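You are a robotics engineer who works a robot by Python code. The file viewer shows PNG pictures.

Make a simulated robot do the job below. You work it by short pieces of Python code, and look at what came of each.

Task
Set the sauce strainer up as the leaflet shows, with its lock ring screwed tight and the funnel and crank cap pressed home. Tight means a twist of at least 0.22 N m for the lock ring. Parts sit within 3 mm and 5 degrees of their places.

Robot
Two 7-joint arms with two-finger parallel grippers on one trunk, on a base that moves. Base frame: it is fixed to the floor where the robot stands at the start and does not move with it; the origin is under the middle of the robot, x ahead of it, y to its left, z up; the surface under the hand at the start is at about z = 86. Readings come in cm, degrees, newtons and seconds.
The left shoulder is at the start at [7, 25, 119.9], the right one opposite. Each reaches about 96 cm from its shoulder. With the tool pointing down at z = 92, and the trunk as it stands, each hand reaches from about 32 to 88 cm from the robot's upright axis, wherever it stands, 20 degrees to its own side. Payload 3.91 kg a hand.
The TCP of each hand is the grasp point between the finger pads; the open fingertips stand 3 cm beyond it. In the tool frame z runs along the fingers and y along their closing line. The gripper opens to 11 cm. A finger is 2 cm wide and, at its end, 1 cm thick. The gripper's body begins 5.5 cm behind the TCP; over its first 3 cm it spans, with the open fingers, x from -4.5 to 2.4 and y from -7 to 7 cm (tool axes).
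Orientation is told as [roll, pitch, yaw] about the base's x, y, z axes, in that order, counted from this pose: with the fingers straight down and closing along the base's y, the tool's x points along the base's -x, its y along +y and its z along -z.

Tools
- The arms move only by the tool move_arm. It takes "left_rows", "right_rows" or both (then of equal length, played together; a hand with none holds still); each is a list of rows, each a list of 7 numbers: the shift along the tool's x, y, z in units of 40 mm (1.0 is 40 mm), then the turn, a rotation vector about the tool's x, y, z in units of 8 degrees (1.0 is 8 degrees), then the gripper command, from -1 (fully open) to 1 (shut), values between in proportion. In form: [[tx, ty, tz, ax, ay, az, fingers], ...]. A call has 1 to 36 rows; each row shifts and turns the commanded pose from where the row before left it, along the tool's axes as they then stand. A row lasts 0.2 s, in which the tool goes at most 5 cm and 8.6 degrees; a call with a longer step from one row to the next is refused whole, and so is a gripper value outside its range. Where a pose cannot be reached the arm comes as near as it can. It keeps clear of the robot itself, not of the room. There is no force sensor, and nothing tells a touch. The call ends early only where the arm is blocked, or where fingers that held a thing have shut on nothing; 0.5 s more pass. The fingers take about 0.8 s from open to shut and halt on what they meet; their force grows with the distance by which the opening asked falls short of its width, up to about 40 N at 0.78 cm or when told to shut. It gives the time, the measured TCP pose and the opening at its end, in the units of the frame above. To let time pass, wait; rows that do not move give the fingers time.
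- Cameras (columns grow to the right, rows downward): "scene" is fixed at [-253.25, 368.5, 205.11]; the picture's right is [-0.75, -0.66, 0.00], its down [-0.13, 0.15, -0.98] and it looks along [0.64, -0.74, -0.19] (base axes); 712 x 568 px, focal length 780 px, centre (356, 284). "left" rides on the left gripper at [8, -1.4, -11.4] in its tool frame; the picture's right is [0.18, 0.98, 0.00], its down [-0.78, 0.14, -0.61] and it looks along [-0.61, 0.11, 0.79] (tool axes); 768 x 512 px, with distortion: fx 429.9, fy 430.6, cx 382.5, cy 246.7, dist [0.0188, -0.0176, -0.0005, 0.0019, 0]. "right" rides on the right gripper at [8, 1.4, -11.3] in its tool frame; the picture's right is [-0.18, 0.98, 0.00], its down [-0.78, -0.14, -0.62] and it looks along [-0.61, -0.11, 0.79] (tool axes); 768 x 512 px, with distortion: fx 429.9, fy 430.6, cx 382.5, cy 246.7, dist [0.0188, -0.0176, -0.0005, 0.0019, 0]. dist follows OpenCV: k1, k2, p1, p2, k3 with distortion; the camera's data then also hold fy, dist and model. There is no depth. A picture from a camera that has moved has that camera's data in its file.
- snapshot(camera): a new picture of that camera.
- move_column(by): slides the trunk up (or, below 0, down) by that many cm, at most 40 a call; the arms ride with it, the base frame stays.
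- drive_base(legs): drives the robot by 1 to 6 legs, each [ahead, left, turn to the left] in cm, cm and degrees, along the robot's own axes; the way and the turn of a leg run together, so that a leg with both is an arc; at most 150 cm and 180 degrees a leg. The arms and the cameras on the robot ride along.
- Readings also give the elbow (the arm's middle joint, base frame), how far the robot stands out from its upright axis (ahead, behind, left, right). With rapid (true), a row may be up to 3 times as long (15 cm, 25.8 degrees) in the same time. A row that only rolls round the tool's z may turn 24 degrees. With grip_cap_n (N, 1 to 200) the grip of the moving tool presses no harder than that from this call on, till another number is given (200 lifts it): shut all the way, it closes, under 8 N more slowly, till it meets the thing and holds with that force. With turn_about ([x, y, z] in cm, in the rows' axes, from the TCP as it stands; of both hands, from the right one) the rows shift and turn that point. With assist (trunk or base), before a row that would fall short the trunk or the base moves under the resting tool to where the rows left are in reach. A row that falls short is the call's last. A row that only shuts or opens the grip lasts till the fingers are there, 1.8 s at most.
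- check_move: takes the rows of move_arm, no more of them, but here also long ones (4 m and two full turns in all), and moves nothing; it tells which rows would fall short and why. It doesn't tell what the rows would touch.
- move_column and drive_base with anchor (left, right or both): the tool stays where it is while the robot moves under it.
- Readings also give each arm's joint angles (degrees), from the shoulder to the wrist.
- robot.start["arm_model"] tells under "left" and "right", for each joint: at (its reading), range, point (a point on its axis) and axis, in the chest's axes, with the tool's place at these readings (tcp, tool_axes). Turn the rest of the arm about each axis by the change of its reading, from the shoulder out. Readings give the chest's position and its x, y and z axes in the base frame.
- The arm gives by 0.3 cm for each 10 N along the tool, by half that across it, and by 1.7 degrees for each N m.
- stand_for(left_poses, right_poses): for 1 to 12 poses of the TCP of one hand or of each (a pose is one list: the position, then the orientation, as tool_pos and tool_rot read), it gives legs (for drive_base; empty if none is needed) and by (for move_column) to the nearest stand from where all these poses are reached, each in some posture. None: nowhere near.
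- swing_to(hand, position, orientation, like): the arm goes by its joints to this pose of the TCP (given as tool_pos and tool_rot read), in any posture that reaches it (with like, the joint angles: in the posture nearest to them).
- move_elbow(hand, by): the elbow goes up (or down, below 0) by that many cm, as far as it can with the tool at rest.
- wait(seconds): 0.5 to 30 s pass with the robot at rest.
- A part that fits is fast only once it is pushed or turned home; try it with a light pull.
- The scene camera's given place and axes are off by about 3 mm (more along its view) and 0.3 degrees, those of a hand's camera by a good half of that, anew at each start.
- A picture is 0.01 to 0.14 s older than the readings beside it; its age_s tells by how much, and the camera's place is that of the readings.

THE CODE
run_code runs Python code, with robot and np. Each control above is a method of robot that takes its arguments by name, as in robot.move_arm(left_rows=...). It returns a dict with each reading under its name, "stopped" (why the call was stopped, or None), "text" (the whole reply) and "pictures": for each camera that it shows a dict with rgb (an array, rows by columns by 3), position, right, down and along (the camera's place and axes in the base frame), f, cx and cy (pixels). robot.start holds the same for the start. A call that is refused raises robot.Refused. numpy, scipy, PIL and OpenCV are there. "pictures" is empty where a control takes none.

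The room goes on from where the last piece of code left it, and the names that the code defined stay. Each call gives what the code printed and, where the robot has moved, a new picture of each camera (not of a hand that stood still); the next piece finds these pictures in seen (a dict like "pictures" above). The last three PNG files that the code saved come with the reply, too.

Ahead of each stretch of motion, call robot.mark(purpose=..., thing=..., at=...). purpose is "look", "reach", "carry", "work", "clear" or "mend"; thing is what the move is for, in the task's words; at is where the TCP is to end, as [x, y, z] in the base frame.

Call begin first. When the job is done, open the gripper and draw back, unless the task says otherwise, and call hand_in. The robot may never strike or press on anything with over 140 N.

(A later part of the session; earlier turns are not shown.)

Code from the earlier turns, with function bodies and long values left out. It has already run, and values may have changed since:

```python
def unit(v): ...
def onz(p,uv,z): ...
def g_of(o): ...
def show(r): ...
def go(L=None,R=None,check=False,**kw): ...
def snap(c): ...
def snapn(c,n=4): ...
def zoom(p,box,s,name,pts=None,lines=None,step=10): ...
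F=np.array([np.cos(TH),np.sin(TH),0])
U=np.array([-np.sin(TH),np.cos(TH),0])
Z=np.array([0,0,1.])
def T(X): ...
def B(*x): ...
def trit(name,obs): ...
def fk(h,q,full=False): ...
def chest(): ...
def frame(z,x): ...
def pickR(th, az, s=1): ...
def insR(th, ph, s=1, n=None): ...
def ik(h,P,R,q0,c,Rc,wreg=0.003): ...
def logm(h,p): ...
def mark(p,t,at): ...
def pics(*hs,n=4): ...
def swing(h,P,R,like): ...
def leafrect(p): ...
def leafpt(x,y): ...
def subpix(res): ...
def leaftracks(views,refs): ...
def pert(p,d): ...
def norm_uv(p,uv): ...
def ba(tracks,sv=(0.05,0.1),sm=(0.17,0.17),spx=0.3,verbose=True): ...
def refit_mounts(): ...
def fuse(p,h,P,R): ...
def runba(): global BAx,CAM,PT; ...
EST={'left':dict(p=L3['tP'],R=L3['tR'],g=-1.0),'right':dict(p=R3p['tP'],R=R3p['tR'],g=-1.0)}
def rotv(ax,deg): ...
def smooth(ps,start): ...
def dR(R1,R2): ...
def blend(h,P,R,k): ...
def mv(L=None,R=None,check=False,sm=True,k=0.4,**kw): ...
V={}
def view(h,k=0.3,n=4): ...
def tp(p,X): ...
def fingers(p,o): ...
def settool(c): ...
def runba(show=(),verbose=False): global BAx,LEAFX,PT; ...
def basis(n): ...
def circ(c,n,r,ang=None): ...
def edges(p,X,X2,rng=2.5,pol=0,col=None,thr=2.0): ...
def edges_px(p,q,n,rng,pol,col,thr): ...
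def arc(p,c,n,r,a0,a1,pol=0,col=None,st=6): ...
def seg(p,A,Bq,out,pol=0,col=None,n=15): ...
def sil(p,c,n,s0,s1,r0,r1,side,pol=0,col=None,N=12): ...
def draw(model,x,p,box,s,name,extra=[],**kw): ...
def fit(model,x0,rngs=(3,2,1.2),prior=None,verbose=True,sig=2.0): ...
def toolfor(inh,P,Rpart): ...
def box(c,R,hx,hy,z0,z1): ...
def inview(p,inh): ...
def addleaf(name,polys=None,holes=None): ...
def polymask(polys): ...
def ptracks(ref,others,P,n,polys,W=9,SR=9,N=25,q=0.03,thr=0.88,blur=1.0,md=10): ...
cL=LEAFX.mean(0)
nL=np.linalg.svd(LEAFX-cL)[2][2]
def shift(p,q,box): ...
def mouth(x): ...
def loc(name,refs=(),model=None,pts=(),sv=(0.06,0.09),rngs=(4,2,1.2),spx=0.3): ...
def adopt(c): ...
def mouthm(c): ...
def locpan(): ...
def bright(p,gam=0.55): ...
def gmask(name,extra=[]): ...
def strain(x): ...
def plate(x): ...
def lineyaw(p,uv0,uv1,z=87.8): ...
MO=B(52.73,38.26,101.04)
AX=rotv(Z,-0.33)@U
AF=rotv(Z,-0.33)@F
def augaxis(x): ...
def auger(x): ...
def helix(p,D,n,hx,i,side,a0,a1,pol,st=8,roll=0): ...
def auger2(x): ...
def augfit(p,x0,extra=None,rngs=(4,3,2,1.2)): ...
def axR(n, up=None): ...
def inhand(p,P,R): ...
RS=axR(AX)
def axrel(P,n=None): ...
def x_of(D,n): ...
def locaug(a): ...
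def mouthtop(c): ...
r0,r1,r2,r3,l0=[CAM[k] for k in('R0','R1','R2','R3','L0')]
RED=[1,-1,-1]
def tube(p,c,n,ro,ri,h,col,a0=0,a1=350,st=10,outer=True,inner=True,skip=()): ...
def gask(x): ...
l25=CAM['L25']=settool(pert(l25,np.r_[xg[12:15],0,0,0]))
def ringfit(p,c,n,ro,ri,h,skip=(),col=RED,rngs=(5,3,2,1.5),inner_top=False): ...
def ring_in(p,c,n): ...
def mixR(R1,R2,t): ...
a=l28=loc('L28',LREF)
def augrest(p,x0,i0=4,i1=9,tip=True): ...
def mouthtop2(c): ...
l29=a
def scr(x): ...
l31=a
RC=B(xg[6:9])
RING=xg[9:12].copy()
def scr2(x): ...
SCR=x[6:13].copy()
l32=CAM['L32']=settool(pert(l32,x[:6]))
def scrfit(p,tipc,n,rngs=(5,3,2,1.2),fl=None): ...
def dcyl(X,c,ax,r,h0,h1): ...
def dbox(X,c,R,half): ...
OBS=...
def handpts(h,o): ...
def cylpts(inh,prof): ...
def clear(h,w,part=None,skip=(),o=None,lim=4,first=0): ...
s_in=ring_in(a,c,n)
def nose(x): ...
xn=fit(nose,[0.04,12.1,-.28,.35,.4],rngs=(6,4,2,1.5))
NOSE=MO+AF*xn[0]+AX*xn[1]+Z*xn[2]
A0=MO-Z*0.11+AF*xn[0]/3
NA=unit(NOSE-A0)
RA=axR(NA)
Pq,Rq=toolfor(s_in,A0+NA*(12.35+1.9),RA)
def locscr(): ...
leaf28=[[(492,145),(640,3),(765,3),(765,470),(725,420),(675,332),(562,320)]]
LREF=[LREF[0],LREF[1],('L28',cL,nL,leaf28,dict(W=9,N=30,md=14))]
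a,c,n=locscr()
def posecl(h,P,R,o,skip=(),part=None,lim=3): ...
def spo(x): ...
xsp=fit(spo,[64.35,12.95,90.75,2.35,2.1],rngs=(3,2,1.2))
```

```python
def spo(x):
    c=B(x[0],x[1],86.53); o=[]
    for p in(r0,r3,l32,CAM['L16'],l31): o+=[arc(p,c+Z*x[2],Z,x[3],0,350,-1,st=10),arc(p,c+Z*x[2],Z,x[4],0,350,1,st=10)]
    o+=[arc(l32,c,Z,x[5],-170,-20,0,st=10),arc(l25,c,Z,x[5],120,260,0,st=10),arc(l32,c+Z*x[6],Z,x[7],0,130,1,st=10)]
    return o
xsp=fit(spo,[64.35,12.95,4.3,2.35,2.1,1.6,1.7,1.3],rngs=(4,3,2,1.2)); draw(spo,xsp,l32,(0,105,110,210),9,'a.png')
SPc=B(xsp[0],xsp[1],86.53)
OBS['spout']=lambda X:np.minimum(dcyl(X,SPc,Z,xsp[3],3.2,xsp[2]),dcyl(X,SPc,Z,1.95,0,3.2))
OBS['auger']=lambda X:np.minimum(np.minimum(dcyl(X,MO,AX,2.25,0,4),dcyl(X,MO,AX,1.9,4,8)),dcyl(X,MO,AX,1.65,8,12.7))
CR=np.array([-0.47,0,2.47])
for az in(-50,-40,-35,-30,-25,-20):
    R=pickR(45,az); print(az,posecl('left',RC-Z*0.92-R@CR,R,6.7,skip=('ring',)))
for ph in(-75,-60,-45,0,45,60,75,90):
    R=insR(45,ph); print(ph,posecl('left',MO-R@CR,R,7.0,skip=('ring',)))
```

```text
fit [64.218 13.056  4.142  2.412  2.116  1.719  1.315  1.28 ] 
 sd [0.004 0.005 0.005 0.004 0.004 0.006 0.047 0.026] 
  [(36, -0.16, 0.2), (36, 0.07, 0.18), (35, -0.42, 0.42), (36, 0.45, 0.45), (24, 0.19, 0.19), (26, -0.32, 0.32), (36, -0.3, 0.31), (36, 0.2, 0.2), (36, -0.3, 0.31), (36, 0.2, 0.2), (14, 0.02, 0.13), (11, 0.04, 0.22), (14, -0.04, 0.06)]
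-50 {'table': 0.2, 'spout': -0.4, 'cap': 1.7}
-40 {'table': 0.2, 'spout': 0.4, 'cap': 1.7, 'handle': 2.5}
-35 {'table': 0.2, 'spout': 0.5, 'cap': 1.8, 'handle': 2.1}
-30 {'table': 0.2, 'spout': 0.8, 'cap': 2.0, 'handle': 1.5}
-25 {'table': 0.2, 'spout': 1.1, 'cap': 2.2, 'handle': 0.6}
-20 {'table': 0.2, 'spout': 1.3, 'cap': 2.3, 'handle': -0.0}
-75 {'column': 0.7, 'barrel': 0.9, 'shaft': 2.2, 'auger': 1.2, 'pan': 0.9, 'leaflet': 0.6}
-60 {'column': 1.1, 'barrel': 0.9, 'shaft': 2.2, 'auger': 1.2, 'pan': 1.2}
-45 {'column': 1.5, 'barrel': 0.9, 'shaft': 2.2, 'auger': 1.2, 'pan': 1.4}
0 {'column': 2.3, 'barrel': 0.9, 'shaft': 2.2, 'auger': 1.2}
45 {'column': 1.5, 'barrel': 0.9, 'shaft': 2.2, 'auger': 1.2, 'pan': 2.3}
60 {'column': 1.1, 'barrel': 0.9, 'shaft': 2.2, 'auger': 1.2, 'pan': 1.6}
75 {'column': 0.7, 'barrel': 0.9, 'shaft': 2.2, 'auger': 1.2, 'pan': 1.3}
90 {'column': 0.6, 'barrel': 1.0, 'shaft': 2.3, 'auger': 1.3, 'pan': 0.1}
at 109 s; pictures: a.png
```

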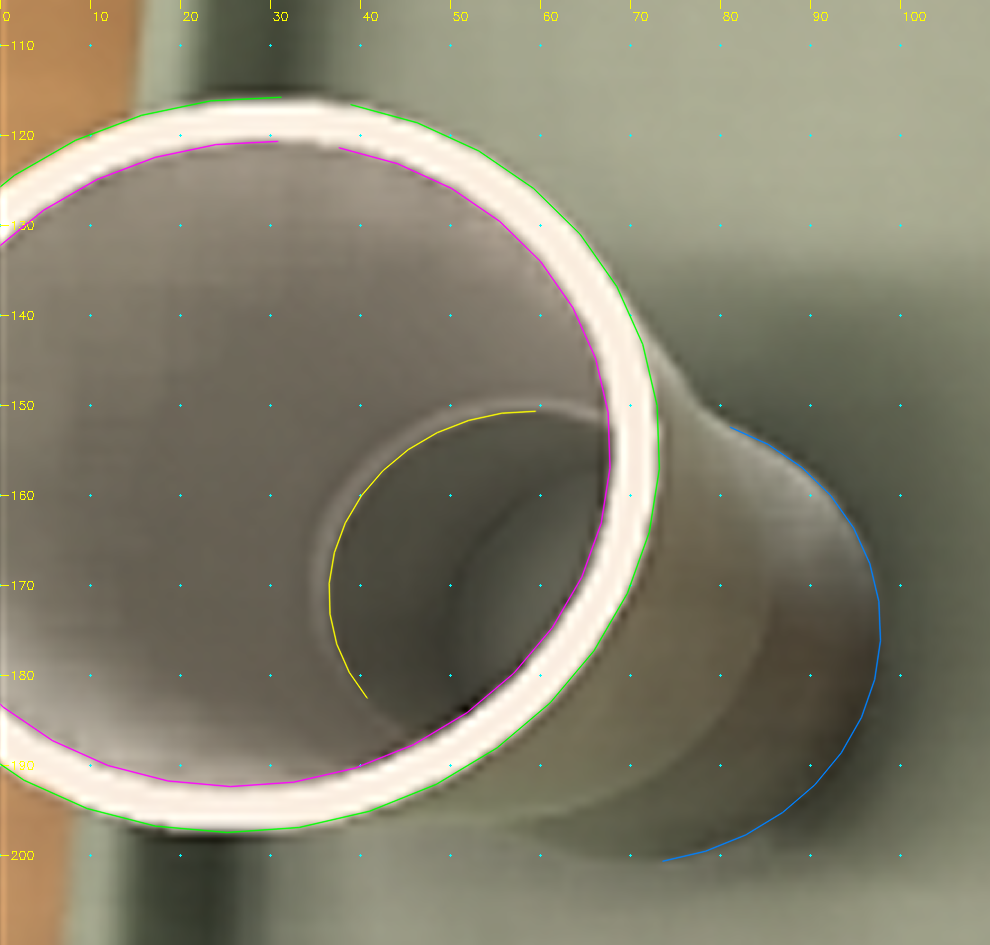

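```python
p0=EST['left']['p']+NA*0.12; R_0=EST['left']['R']
mark('clear','screen',p0+Z*7)
mv(L=[(p0,None,g_of(3.8))],k=0)
mv(L=[(p0+Z*3+U*1.5,None,g_of(5),2),(p0+Z*8-F*2,None,g_of(7),3)],k=.5); a=view('left')
gmask(a['name']); a=l38=loc(a['name'],LREF); c,n,m,x=scrfit(a,MO+AX*12.69-Z*.3,NA); print('tip',axrel(c,n),'flange',axrel(c-n*12.35)); draw(m,x,a,(330,0,520,260),5,'a.png',step=20,extra=[circ(MO,AX,2.54)])
```

```text
t 109.9 stopped: None chest z 131.68
  left at [ 52.935  52.392 102.18 ] err [0.019 0.01  0.01 ] [-0.295  0.348 -0.149] open 3.84 q [ 65.  76. -85. 102. 128. -60. -85.] elb [ 20.  80. 127.]
t 111.5 stopped: None chest z 131.63
  left at [ 50.913  52.359 110.21 ] err [-0.003 -0.023  0.04 ] [-0.396  0.277  0.122] open 7.03 q [ 74.  82. -85. 109. 129. -65. -78.] elb [ 17.  80. 130.]
view L38 tcp [ 50.845  52.364 110.302]
L16 15 tracks {'L38': 15}
L23 25 tracks {'L38': 25}
L28 18 tracks {'L38': 18}
loc L38 [0.062 0.015 0.012 0.047 0.028 0.101] rms 0.09706146060907957 
 tcp [ 50.916  52.361 110.295] vs aim [ 0.043 -0.009  0.044] [-0.062 -0.016  0.077]
fit [ 0.054  0.066  0.03   0.669 -1.347] 
 sd [0.007 0.053 0.036 0.074 0.111] 
  [(11, -0.01, 0.06), (14, 0.01, 0.1), (14, -0.22, 0.44), (20, 0.05, 0.28)]
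tip [a 0.032  s 12.770  z -0.270] yaw 0.91 pitch -1.82 flange [a -0.165  s 0.428  z 0.122]
at 112 s; pictures: scene, left, a.png
```

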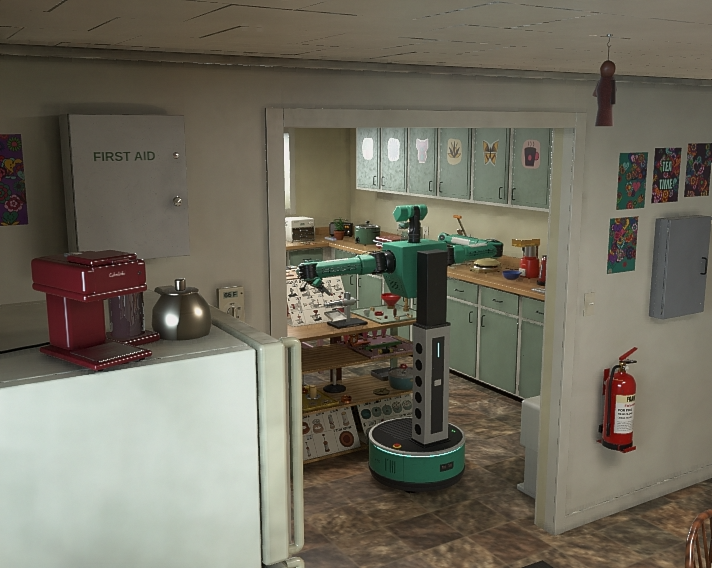

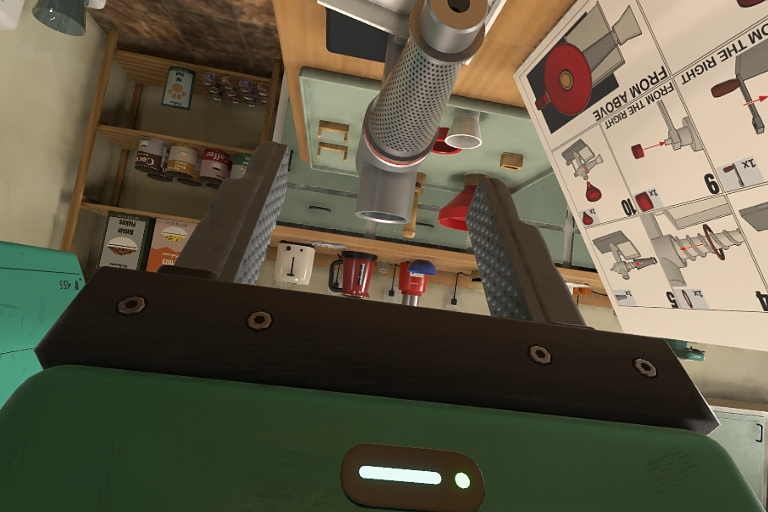

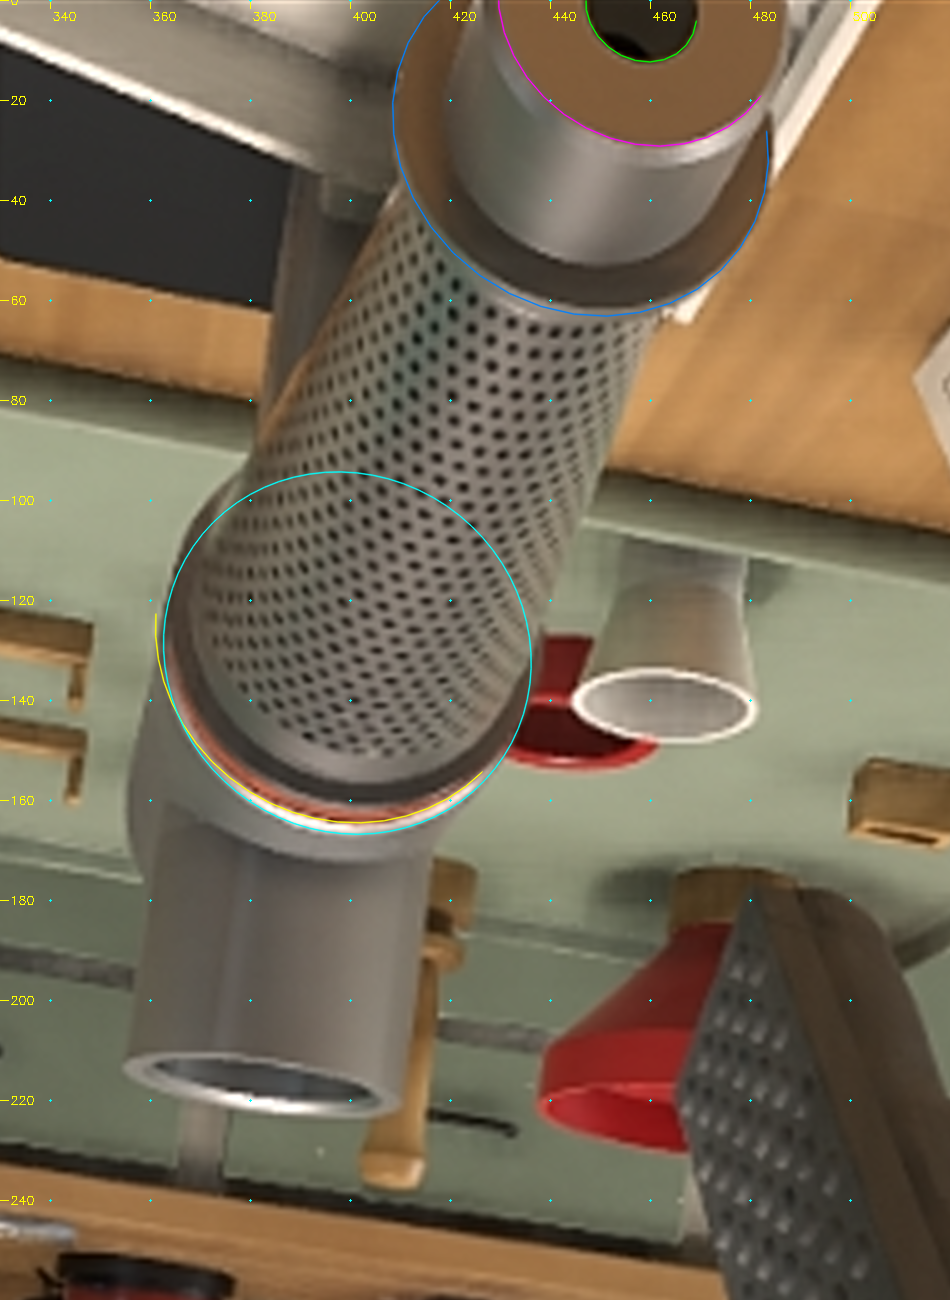

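```python
Rr=pickR(45,-29); Pr=RC-Z*0.92-Rr@CR; R_0=EST['left']['R']
w=[(B(47,38,115),mixR(R_0,Rr,.3)),(B(52,12,113),mixR(R_0,Rr,.8)),(Pr+Z*10-F*1.5,Rr,g_of(6.8)),(Pr+Z*4,Rr,None,2)]
clear('left',w); t=mv(L=w+[(Pr,Rr)],check=True)
mark('reach','lock ring',Pr)
mv(L=w,k=.6); a=view('left')
def ringm(c): return tube(c,RC,Z,*RING,RED,inner=False)+[arc(c,RC,Z,RING[1],0,350,1,RED,10)]
a=loc(a['name'],(),ringm,rngs=(7,4,2,1.5),sv=(.12,.09)); draw(lambda x:ringm(a),0,a,(270,110,500,310),5,'a.png',step=20)
```

```text
27 rows; near: {('hand', 'ring'): (2.4, 26, [-1.0, -3.4, 3.0]), ('hand', 'spout'): (2.3, 26, [-1.0, -5.0, 0.5]), ('hand', 'handle'): (2.4, 26, [-4.5, 7.0, -5.5])}
28 rows: every row is in reach
t 117.4 stopped: None chest z 131.78
  left at [62.464  4.614 93.45 ] err [ 0.121 -0.089 -0.112] [ 0.062 -0.034 -0.129] open 7.03 q [  77.    8. -112.   94.   24.  -55.  -93.] elb [ 49.  45. 122.]
view L39 tcp [62.426  4.635 93.461]
fit [ 0.15  -0.09  -0.132  0.002  0.032 -0.001] 
 sd [0.03  0.03  0.021 0.086 0.086 0.09 ] 
  [(32, -0.14, 0.27), (34, 0.22, 0.37)]
loc L39 [ 0.15  -0.09  -0.132  0.002  0.032 -0.001] rms None 
 tcp [62.444  4.479 93.621] vs aim [ 0.037 -0.173  0.133] [-0.021  0.018 -0.047]
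at 117 s; pictures: scene, left, a.png
```

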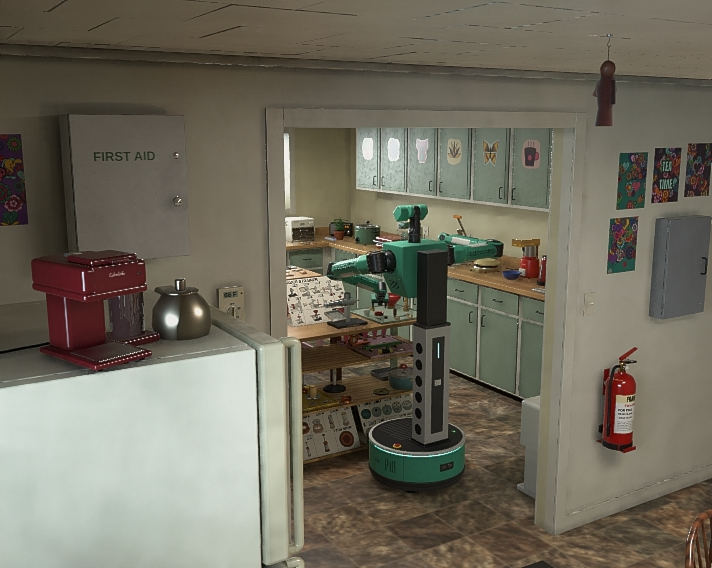

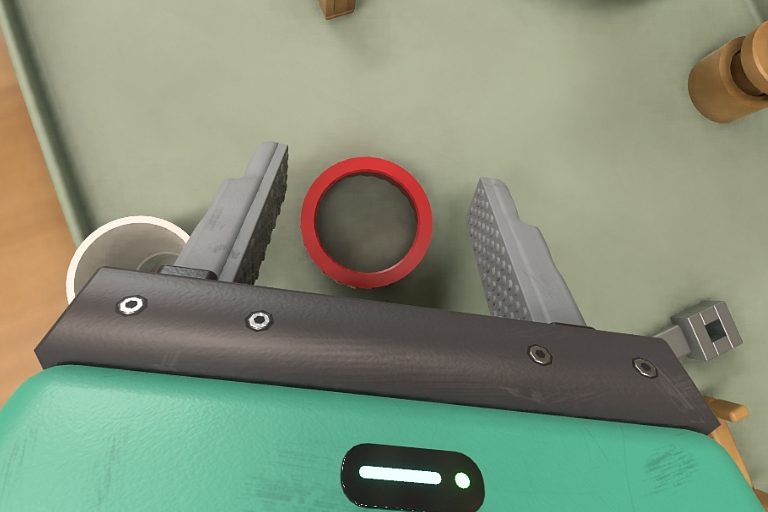

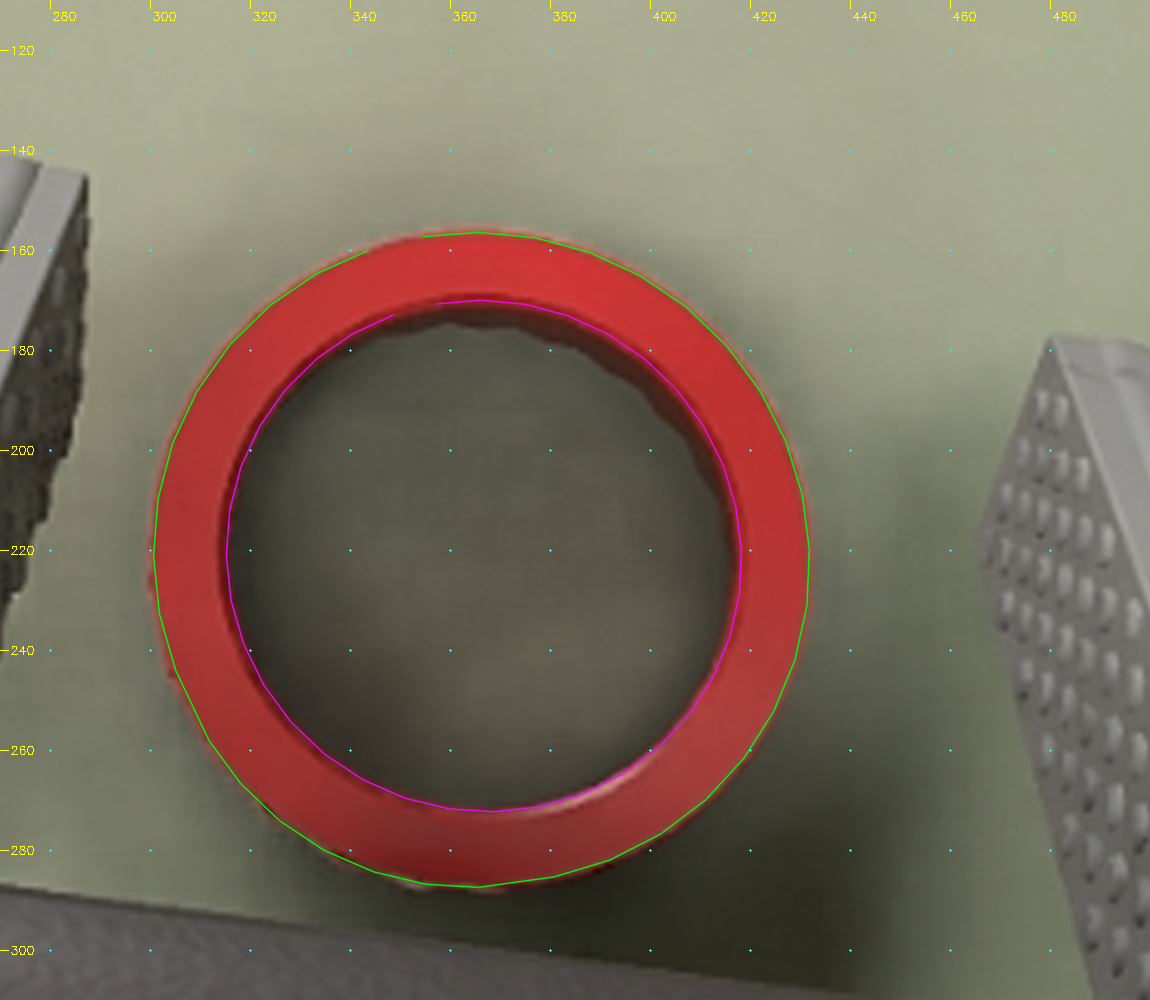

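```python
l39=a; EST['left']['p']=EST['left']['p']+B(0.02,-0.07,-0.03)
mv(L=[(Pr,Rr,g_of(6.6),1.0)],k=0)
mv(L=[(None,None,1.0)],k=0.3,grip_cap_n=25); a=view('left')
def lockfit(p,c,n,skip=(),rngs=(6,3,2,1.5),sig=(.3,.3,.3,1,1)):
    e1,e2=basis(n)
    def pose(x): return c+x[:3],unit(n+e1*np.radians(x[3])+e2*np.radians(x[4]))
    def m(x):
        cc,nn=pose(x); ang=[t for t in range(0,360,10) if not any(((t-s0)%360)<=((s1-s0)%360) for s0,s1 in skip)]
        v=p['position']-cc; mid=np.degrees(np.arctan2((p['position']-c)@e2,(p['position']-c)@e1))
        return tube(p,cc,nn,RING[0],RING[1],RING[2],RED,inner=False,skip=skip)+[arc(p,cc,nn,RING[1],mid-90,mid+90,1,RED,10)]
    x=fit(m,np.zeros(5),rngs=rngs,sig=np.array(sig)); return pose(x)+(m,x)
c,n,m,x=lockfit(a,RC+(a['tP']-Pr),Z); print(T(c),T(n),a['tR'].T@(c-a['tP']),a['tR'].T@n); draw(m,x,a,(260,80,520,310),5,'a.png',step=20)
```

```text
t 119.5 stopped: None chest z 131.77
  left at [62.287  4.643 89.65 ] err [-0.056 -0.06   0.088] [ 0.124 -0.069 -0.059] open 6.7 q [  73.    7. -114.   90.   20.  -53.  -92.] elb [ 48.  45. 119.]
t 120.5 stopped: None chest z 131.77
  left at [62.333  4.73  89.58 ] err [-0.01   0.027  0.018] [ 0.124 -0.069 -0.159] open 5.79 q [  73.    7. -114.   91.   20.  -53.  -91.] elb [ 48.  45. 119.]
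view L40 tcp [62.277  4.739 89.609]
fit [-0.02   0.048 -0.167 -0.578  0.452] 
 sd [0.006 0.005 0.016 0.411 0.342] 
  [(33, -0.02, 0.26), (16, 0.08, 0.2)]
[63.48   4.093 88.283] [-0.01   0.008  1.   ] [ 0.028 -0.018  1.904] [ 0.698 -0.005 -0.716]
at 121 s; pictures: scene, left, a.png
```

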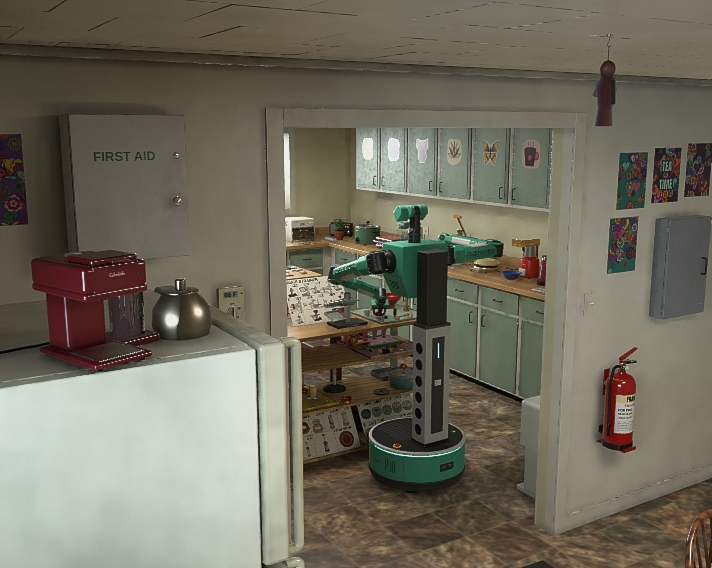

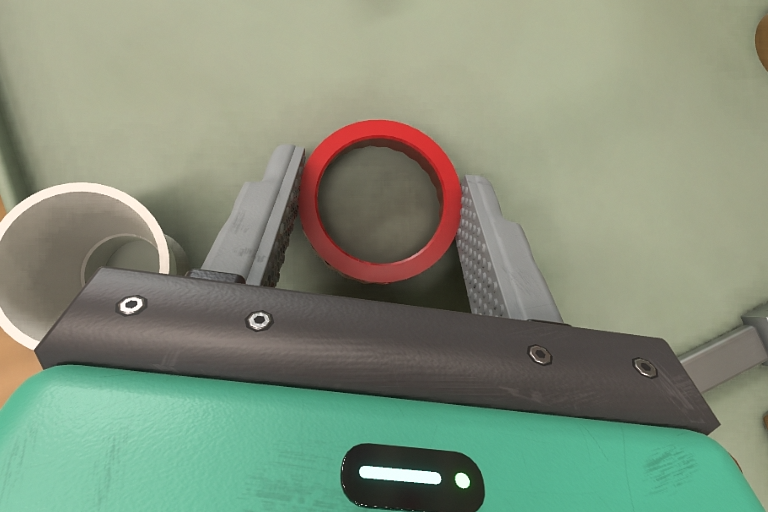

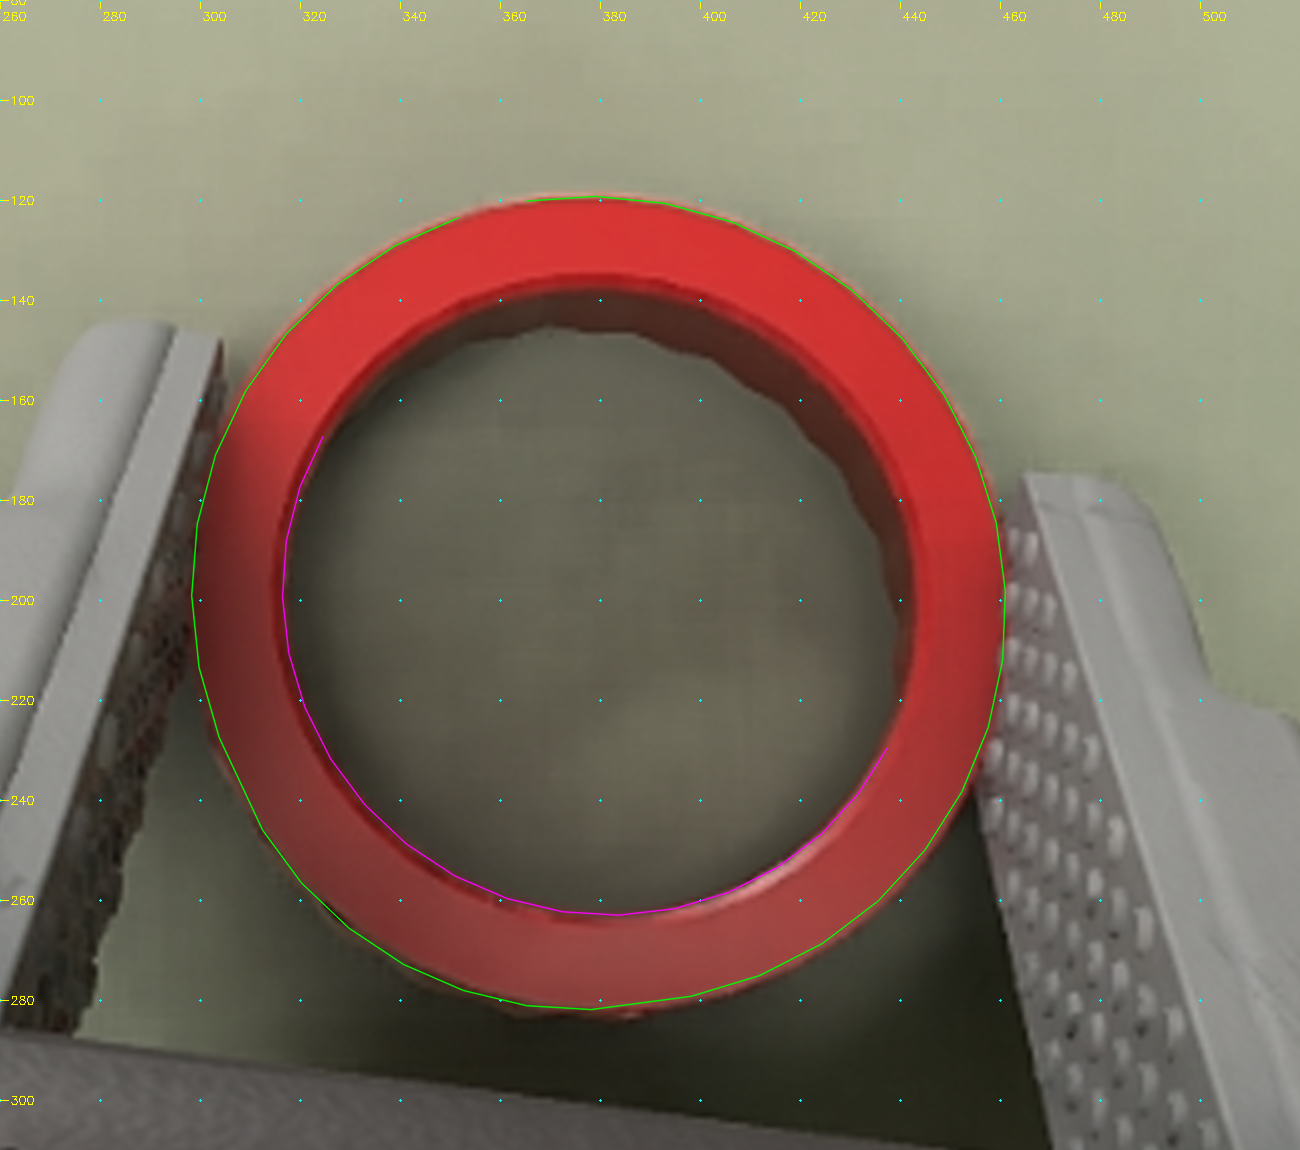

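```python
K0=a; cb=c-Z*RING[2]
print([np.linalg.norm(onz(a,uv,cb[2])-cb).round(3) for uv in[(370,145.3),(386,146.3),(402,151),(417,160.5),(428,173),(436,188),(352,148.5)]])
cc=c+unit(a['position']-c)*0.06; k_in=ring_in(a,cc,Z); print(k_in)
def ringpose(ph,s,dz=0,da=0): return toolfor(k_in,MO+AX*s+Z*dz+AF*da,rotv(-AX,ph)@RS)
p0=EST['left']['p'].copy(); R_0=EST['left']['R']
for ph0 in(-60,-50):
    Pq,Rq=ringpose(ph0,16,-.25); Rm=ringpose(0,16)[1]; print(T(Pq),T(Rq[:,2]))
    w=[(p0+Z*5,None,None,1.8),(B(56,10,106),mixR(R_0,Rm,.25)),(B(50,24,115),mixR(R_0,Rm,.6)),(B(50,44,114),Rm),(Pq+Z*6+U*1,mixR(Rm,Rq,.8)),(Pq,Rq,None,2)]
    w2=[ringpose(ph0,1)]+[ringpose(ph,1) for ph in np.arange(ph0+10,71,10)]
    clear('left',w+w2,cylpts(k_in,[(0,3),(-1.9,3)]),o=5.8,skip=('ring',),first=3,lim=6); mv(L=w+w2,check=True)
c_,Rc=chest(); q=np.array([74,68,-96,111,122,-48,-71.])
for ph,s in((-30,16),(-50,16),(-60,16),(-60,1),(-30,1),(0,1),(20,1),(35,1),(50,1),(60,1),(70,1)):
    q,e,el=ik('left',*ringpose(ph,s),q,c_,Rc,wreg=.05); print(ph,s,q.round(),round(e,2),T(el).round())
```

```text
[np.float64(2.658), np.float64(2.665), np.float64(2.689), np.float64(2.696), np.float64(2.679), np.float64(2.677), np.float64(2.669)]
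(array([ 0.059, -0.023,  1.852]), array([[ 0.002,  0.707, -0.707],
       [ 1.   , -0.003,  0.   ],
       [-0.002, -0.707, -0.707]]))
[ 54.014  55.521 101.442] [-0.617 -0.704 -0.352]
66 rows; near: {('hand', 'column'): (0.9, 65, [-1.0, -2.9, 3.0]), ('hand', 'barrel'): (0.3, 38, [-1.0, -2.9, 3.0]), ('hand', 'shaft'): (1.6, 39, [-1.0, -2.9, 3.0]), ('hand', 'auger'): (0.6, 37, [-1.0, -2.9, 3.0]), ('hand', 'pan'): (1.7, 38, [1.0, 3.9, 3.0]), ('hand', 'table'): (5.3, 3, [-1.0, -3.9, 3.0]), ('hand', 'leaflet'): (3.7, 36, [-2.3, 5.0, -24.0]), ('hand', 'spout'): (3.1, 3, [-1.0, -3.9, 2.5]), ('hand', 'handle'): (3.6, 3, [-4.5, 7.0, -5.5]), ('part', 'column'): (0.4, 39, [-2.4, -2.6, 2.1]), ('part', 'barrel'): (0.4, 38, [-2.4, -2.6, 2.1]), ('part', 'shaft'): (1.7, 38, [-2.4, -2.6, 2.1]), ('part', 'auger'): (0.7, 37, [-2.4, -2.6, 2.1]), ('part', 'pan'): (2.9, 39, [1.1, 2.6, 2.9]), ('part', 'table'): (5.0, 3, [-0.2, -2.6, 4.3]), ('part', 'spout'): (3.5, 3, [-2.4, -2.6, 2.1])}
66 rows: every row is in reach
[ 53.882  55.522 101.638] [-0.547 -0.704 -0.453]
63 rows; near: {('hand', 'column'): (0.9, 62, [-1.0, -2.9, 3.0]), ('hand', 'barrel'): (0.3, 37, [-1.0, -2.9, 3.0]), ('hand', 'shaft'): (1.6, 38, [-1.0, -2.9, 3.0]), ('hand', 'auger'): (0.6, 36, [-1.0, -2.9, 3.0]), ('hand', 'pan'): (1.8, 37, [1.0, 3.9, 3.0]), ('hand', 'table'): (5.3, 3, [-1.0, -3.9, 3.0]), ('hand', 'spout'): (3.1, 3, [-1.0, -3.9, 2.5]), ('hand', 'handle'): (3.6, 3, [-4.5, 7.0, -5.5]), ('part', 'column'): (0.4, 40, [0.6, 1.5, 5.0]), ('part', 'barrel'): (0.4, 37, [-3.1, -1.5, 1.4]), ('part', 'shaft'): (1.7, 37, [-3.1, -1.5, 1.4]), ('part', 'auger'): (0.7, 36, [-2.4, -2.6, 2.1]), ('part', 'pan'): (2.9, 36, [-0.2, 2.6, 4.3]), ('part', 'table'): (5.0, 3, [-0.2, -2.6, 4.3]), ('part', 'spout'): (3.5, 3, [-2.4, -2.6, 2.1])}
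63 rows: every row is in reach
-30 16 [ 74.  67. -95.  84. 137. -85. -73.] 0.01 [ 27.  77. 127.]
-50 16 [ 73.  60. -97.  73. 143. -99. -63.] 0.0 [ 31.  75. 125.]
-60 16 [  71.   56.  -97.   68.  146. -106.  -58.] 0.0 [ 32.  73. 124.]
-60 1 [ 70.  50. -94.  81. 147. -91. -46.] 0.0 [ 36.  70. 122.]
-30 1 [ 70.  59. -89.  96. 132. -72. -57.] 0.0 [ 31.  74. 124.]
0 1 [ 67.  68. -87. 111. 117. -50. -67.] 0.0 [ 26.  77. 125.]
20 1 [ 63.  73. -86. 118. 106. -34. -74.] 0.0 [ 22.  79. 126.]
35 1 [ 59.  75. -87. 122.  97. -20. -79.] 0.0 [ 20.  79. 126.]
50 1 [ 53.  77. -86. 124.  83.  -6. -80.] 0.02 [ 19.  79. 125.]
60 1 [  51.   77.  -89.  124.   93.    5. -100.] 0.04 [ 18.  79. 125.]
70 1 [  48.   76.  -90.  123.   83.   15. -100.] 0.0 [ 18.  79. 124.]
at 121 s; pictures: scene
```

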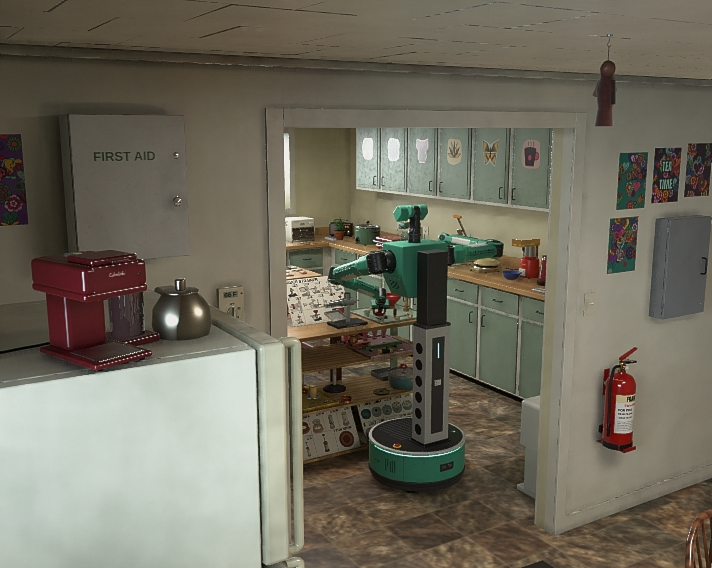

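```python
Pq,Rq=ringpose(-25,16,-.25); Rm=ringpose(0,16)[1]
w=[(p0+Z*5,None,None,1.8),(B(56,10,106),mixR(R_0,Rm,.25)),(B(50,24,115),mixR(R_0,Rm,.6)),(B(50,46,113),mixR(mixR(R_0,Rm,.9),Rq,.3)),(Pq+Z*6+U*1,mixR(Rm,Rq,.8)),(Pq,Rq,None,2)]
clear('left',w,cylpts(k_in,[(0,3),(-1.9,3)]),o=5.8,skip=('ring',),first=3)
mark('carry','lock ring',ringpose(-55,1)[0])
mv(L=w,k=.6); a=view('left'); gmask(a['name']); a=loc(a['name'],LREF)
c,R=inview(a,k_in); print('pred',axrel(c,R[:,1])); c,n,m,x=lockfit(a,c,R[:,1]); print('ring',axrel(c,n))
c2,n2,m2,x2=scrfit(a,MO+AX*12.72-Z*.27+AF*.04,NA,rngs=(2,1.5,1.2)); print('tip',axrel(c2,n2),'flange',axrel(c2-n2*12.35)); draw(m2,x2,a,(285,110,475,300),6,'a.png',extra=[circ(MO,AX,2.54),circ(c,n,2.97)])
```

```text
32 rows; near: {('hand', 'auger'): (2.1, 31, [-1.0, -2.9, 3.0]), ('hand', 'spout'): (3.1, 3, [-1.0, -3.9, 2.5]), ('hand', 'handle'): (3.6, 3, [-4.5, 7.0, -5.5]), ('part', 'column'): (2.4, 19, [0.8, -0.0, 5.3]), ('part', 'auger'): (1.7, 29, [0.6, 1.5, 5.0]), ('part', 'spout'): (3.5, 3, [-2.4, -2.6, 2.1])}
t 128.1 stopped: None chest z 131.68
  left at [ 53.299  55.626 101.93 ] err [-0.126  0.102 -0.073] [-0.181 -0.276  0.21 ] open 5.83 q [ 64.  69. -81.  87. 132. -84. -73.] elb [ 24.  78. 125.]
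view L41 tcp [ 53.309  55.685 101.966]
L16 18 tracks {'L41': 18}
L23 9 tracks {'L41': 9}
L28 14 tracks {'L41': 14}
loc L41 [ 0.029  0.012  0.082 -0.018  0.036  0.068] rms 0.08910714749461446 
 tcp [ 53.354  55.606 101.947] vs aim [ 0.013 -0.027 -0.026] [-0.043 -0.165  0.106]
pred [a -0.058  s 16.075  z -0.307] yaw -0.28 pitch -0.17
fit [ 0.008 -0.003 -0.001  0.189  0.315] 
 sd [0.007 0.015 0.005 0.417 0.249] 
  [(35, -0.02, 0.26), (18, 0.18, 0.2)]
ring [a -0.049  s 16.075  z -0.308] yaw -0.09 pitch 0.14
fit [-0.028  0.023 -0.057 -0.022 -0.407] 
 sd [0.013 0.038 0.007 0.087 0.053] 
  [(23, -0.03, 0.1), (17, -0.05, 0.07), (25, -0.02, 0.14), (13, -0.05, 0.15)]
tip [a 0.007  s 12.733  z -0.327] yaw 0.22 pitch -0.88 flange [a -0.042  s 0.385  z -0.138]
at 128 s; pictures: scene, left, a.png
```

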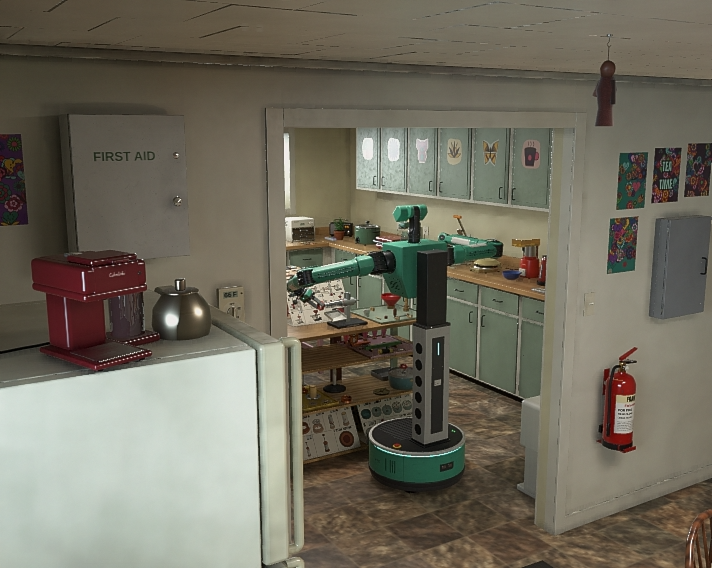

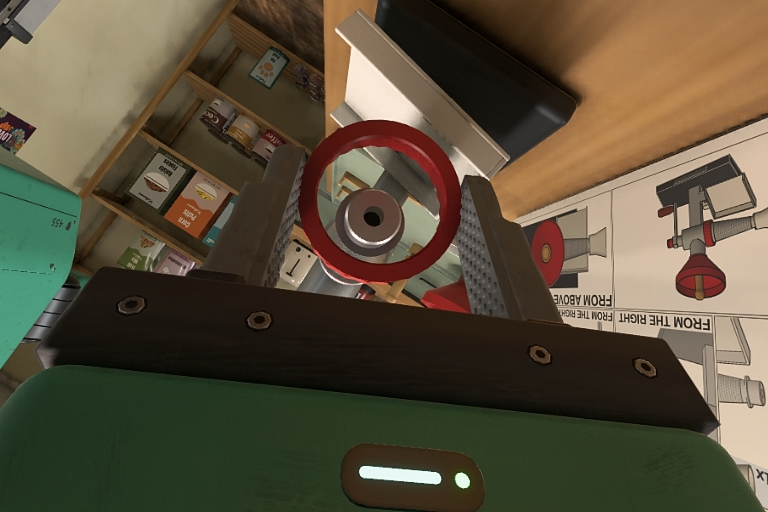

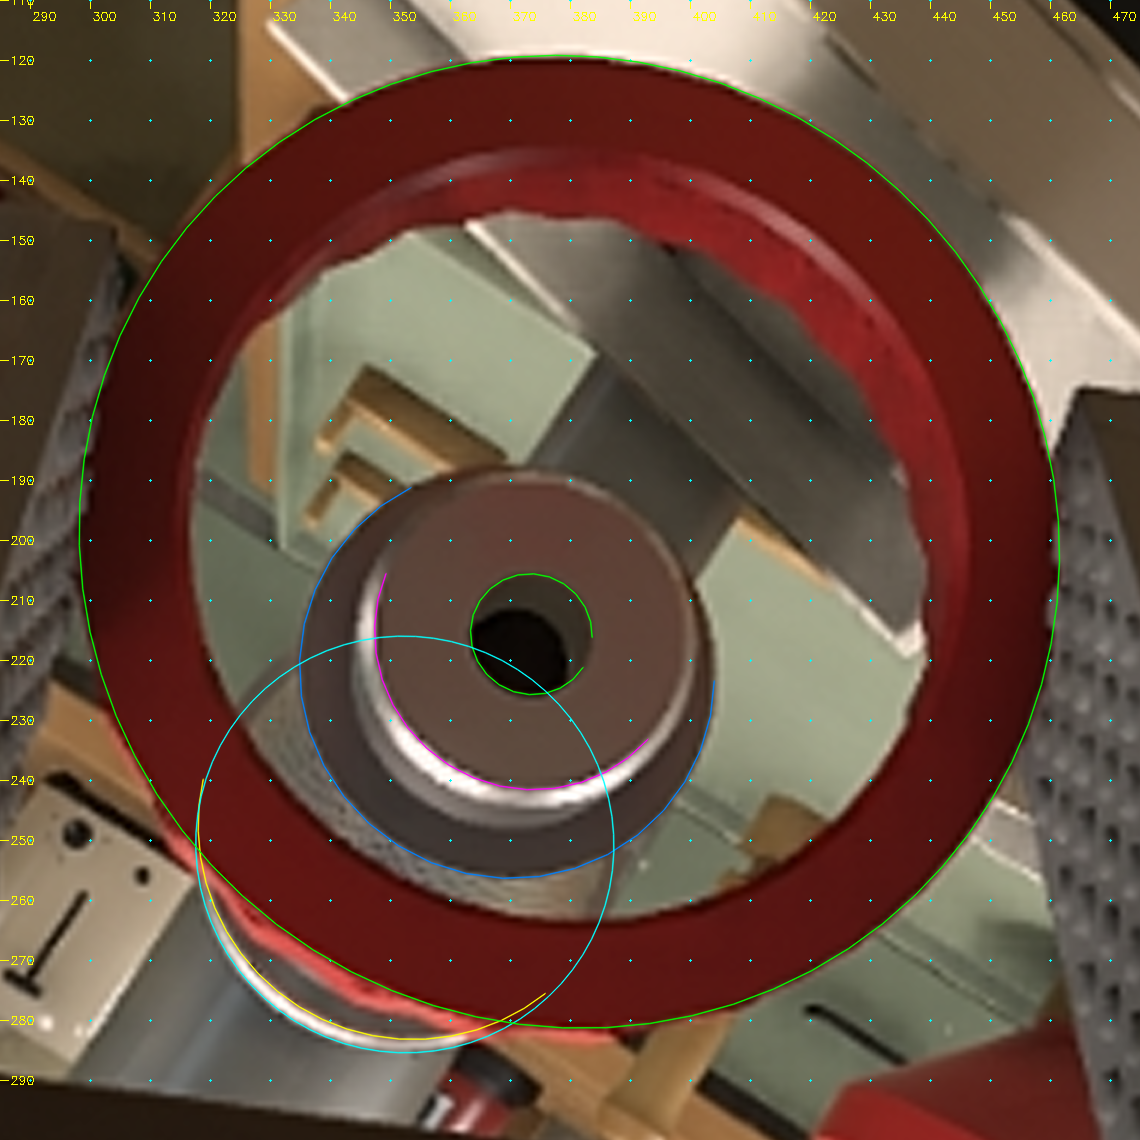

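```python
l41=a; TIP,NS=c2.copy(),n2.copy(); blend('left',a['tP'],a['tR'],.7)
w=[ringpose(-25-30*min(1,t*1.25),16-13*t,-.28+.12*t,-.02)+(None,2) for t in np.linspace(0,1,9)[1:]]
mv(L=w,k=0); a=view('left',k=0); gmask(a['name'])
def scrm(c):
    H,rh,rt,hc,rc,rf,hf=SCR; e1,e2=basis(NS); v=CAM[c['name']]['position']-TIP; mid=np.degrees(np.arctan2(v@e2,v@e1))
    return [arc(c,TIP,NS,rh+.013,0,340,1,st=15),arc(c,TIP,NS,rt,mid-80,mid+80,0,st=10),arc(c,TIP-NS*(H-hc),NS,rc,mid-100,mid+100,0,st=10)]
c,R=inview(a,k_in); print('by readings',axrel(c,R[:,1]))
zoom(a,(280,0,560,300),4.5,'a.png',lines=[it[1] for it in scrm(a)]+[circ(MO,AX,2.54),circ(TIP-NS*12.05,NS,2.54)],step=20)
```

```text
t 131.1 stopped: None chest z 131.85
  left at [ 53.719  42.644 101.59 ] err [-0.138  0.122 -0.043] [ 0.087  0.116 -0.151] open 5.83 q [ 66.  53. -87.  83. 142. -91. -47.] elb [ 33.  72. 121.]
view L42 tcp [ 53.712  42.595 101.615]
by readings [a -0.171  s 3.076  z -0.177] yaw 0.14 pitch 0.06
at 131 s; pictures: scene, left, a.png
```

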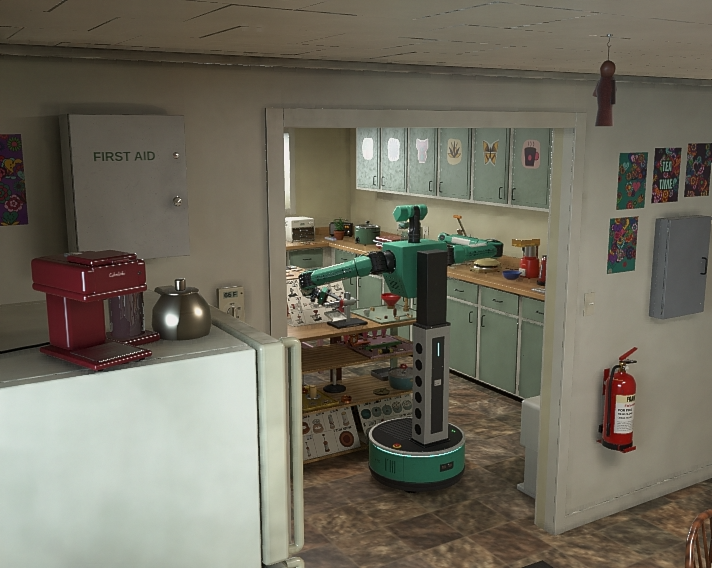

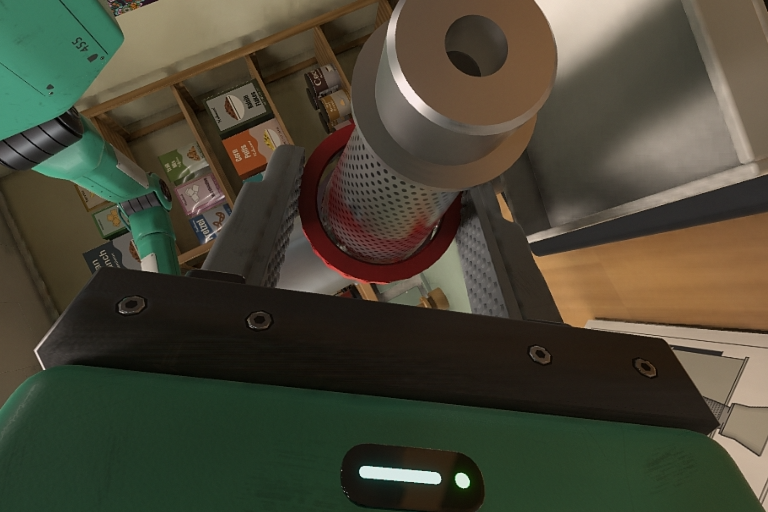

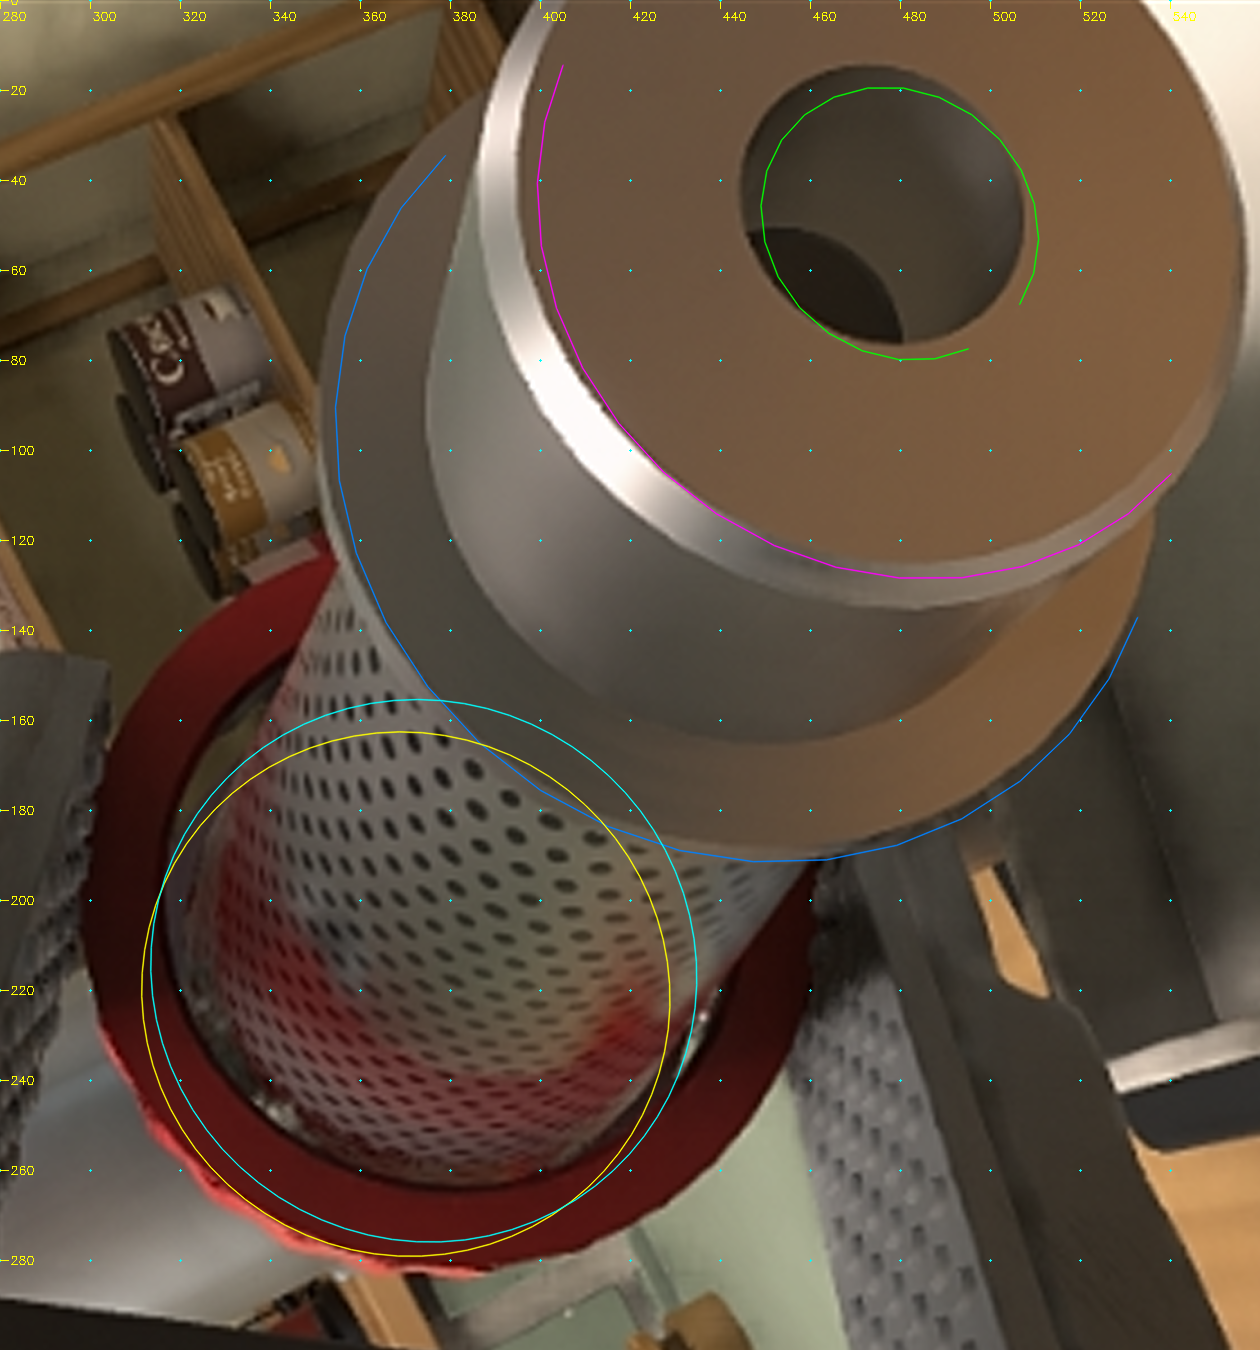

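```python
a=l42=loc('L42',(),scrm,rngs=(7,4,2,1.5)); c,R=inview(a,k_in); print('ring',axrel(c,R[:,1]),'skirt',axrel(c-R[:,1]*1.87))
```

```text
fit [ 0.072  0.022  0.056 -0.099 -0.065  0.006] 
 sd [0.009 0.008 0.008 0.075 0.072 0.089] 
  [(23, -0.37, 0.37), (17, -0.02, 0.12), (19, 0.47, 0.83)]
loc L42 [ 0.072  0.022  0.056 -0.099 -0.065  0.006] rms None 
 tcp [ 53.776  42.54  101.577] vs aim [-0.081  0.018 -0.056] [-0.04   0.124 -0.088]
ring [a -0.105  s 3.019  z -0.213] yaw 0.09 pitch -0.04 skirt [a -0.108  s 1.149  z -0.211]
at 131 s; pictures: none, as the robot has not moved
```

```python
def locring(fitring=True):
    a=view('left',k=0); c,R=inview(a,k_in); print('by readings',axrel(c,R[:,1]))
    a=loc(a['name'],(),scrm,rngs=(9,5,2,1.5)); c,R=inview(a,k_in); print('ring',axrel(c,R[:,1]),'skirt',axrel(c-R[:,1]*1.87),'shift in hand',shift(V['L42'],a,(330,262,410,288)),shift(V['L42'],a,(292,170,318,230))); return a
p1=EST['left']['p']+AF*0.06+Z*0.04
mv(L=[(p1-AX*.2,None),(p1-AX*0.97,None,None,0.3)],k=0); a=locring()
```

```text
t 132.7 stopped: None chest z 131.85
  left at [ 53.796  41.589 101.66 ] err [-0.116  0.038 -0.013] [ 0.087  0.116 -0.251] open 5.83 q [ 66.  52. -87.  83. 142. -90. -46.] elb [ 34.  72. 121.]
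view L43 tcp [ 53.819  41.546 101.657]
by readings [a -0.059  s 2.029  z -0.134] yaw 0.22 pitch 0.05
fit [-0.012  0.007 -0.052 -0.05  -0.067 -0.001] 
 sd [0.009 0.009 0.008 0.081 0.08  0.089] 
  [(7, 0.01, 0.15), (13, -0.13, 0.23), (12, 0.16, 0.54)]
loc L43 [-0.012  0.007 -0.052 -0.05  -0.067 -0.001] rms None 
 tcp [ 53.826  41.591 101.7  ] vs aim [-0.086  0.04   0.027] [-0.032  0.126 -0.203]
ring [a -0.052  s 2.073  z -0.090] yaw 0.20 pitch -0.03 skirt [a -0.059  s 0.203  z -0.089] shift in hand [ 0.06 -0.22  0.99] [ 0.04 -0.13  0.99]
at 133 s; pictures: scene, left
```

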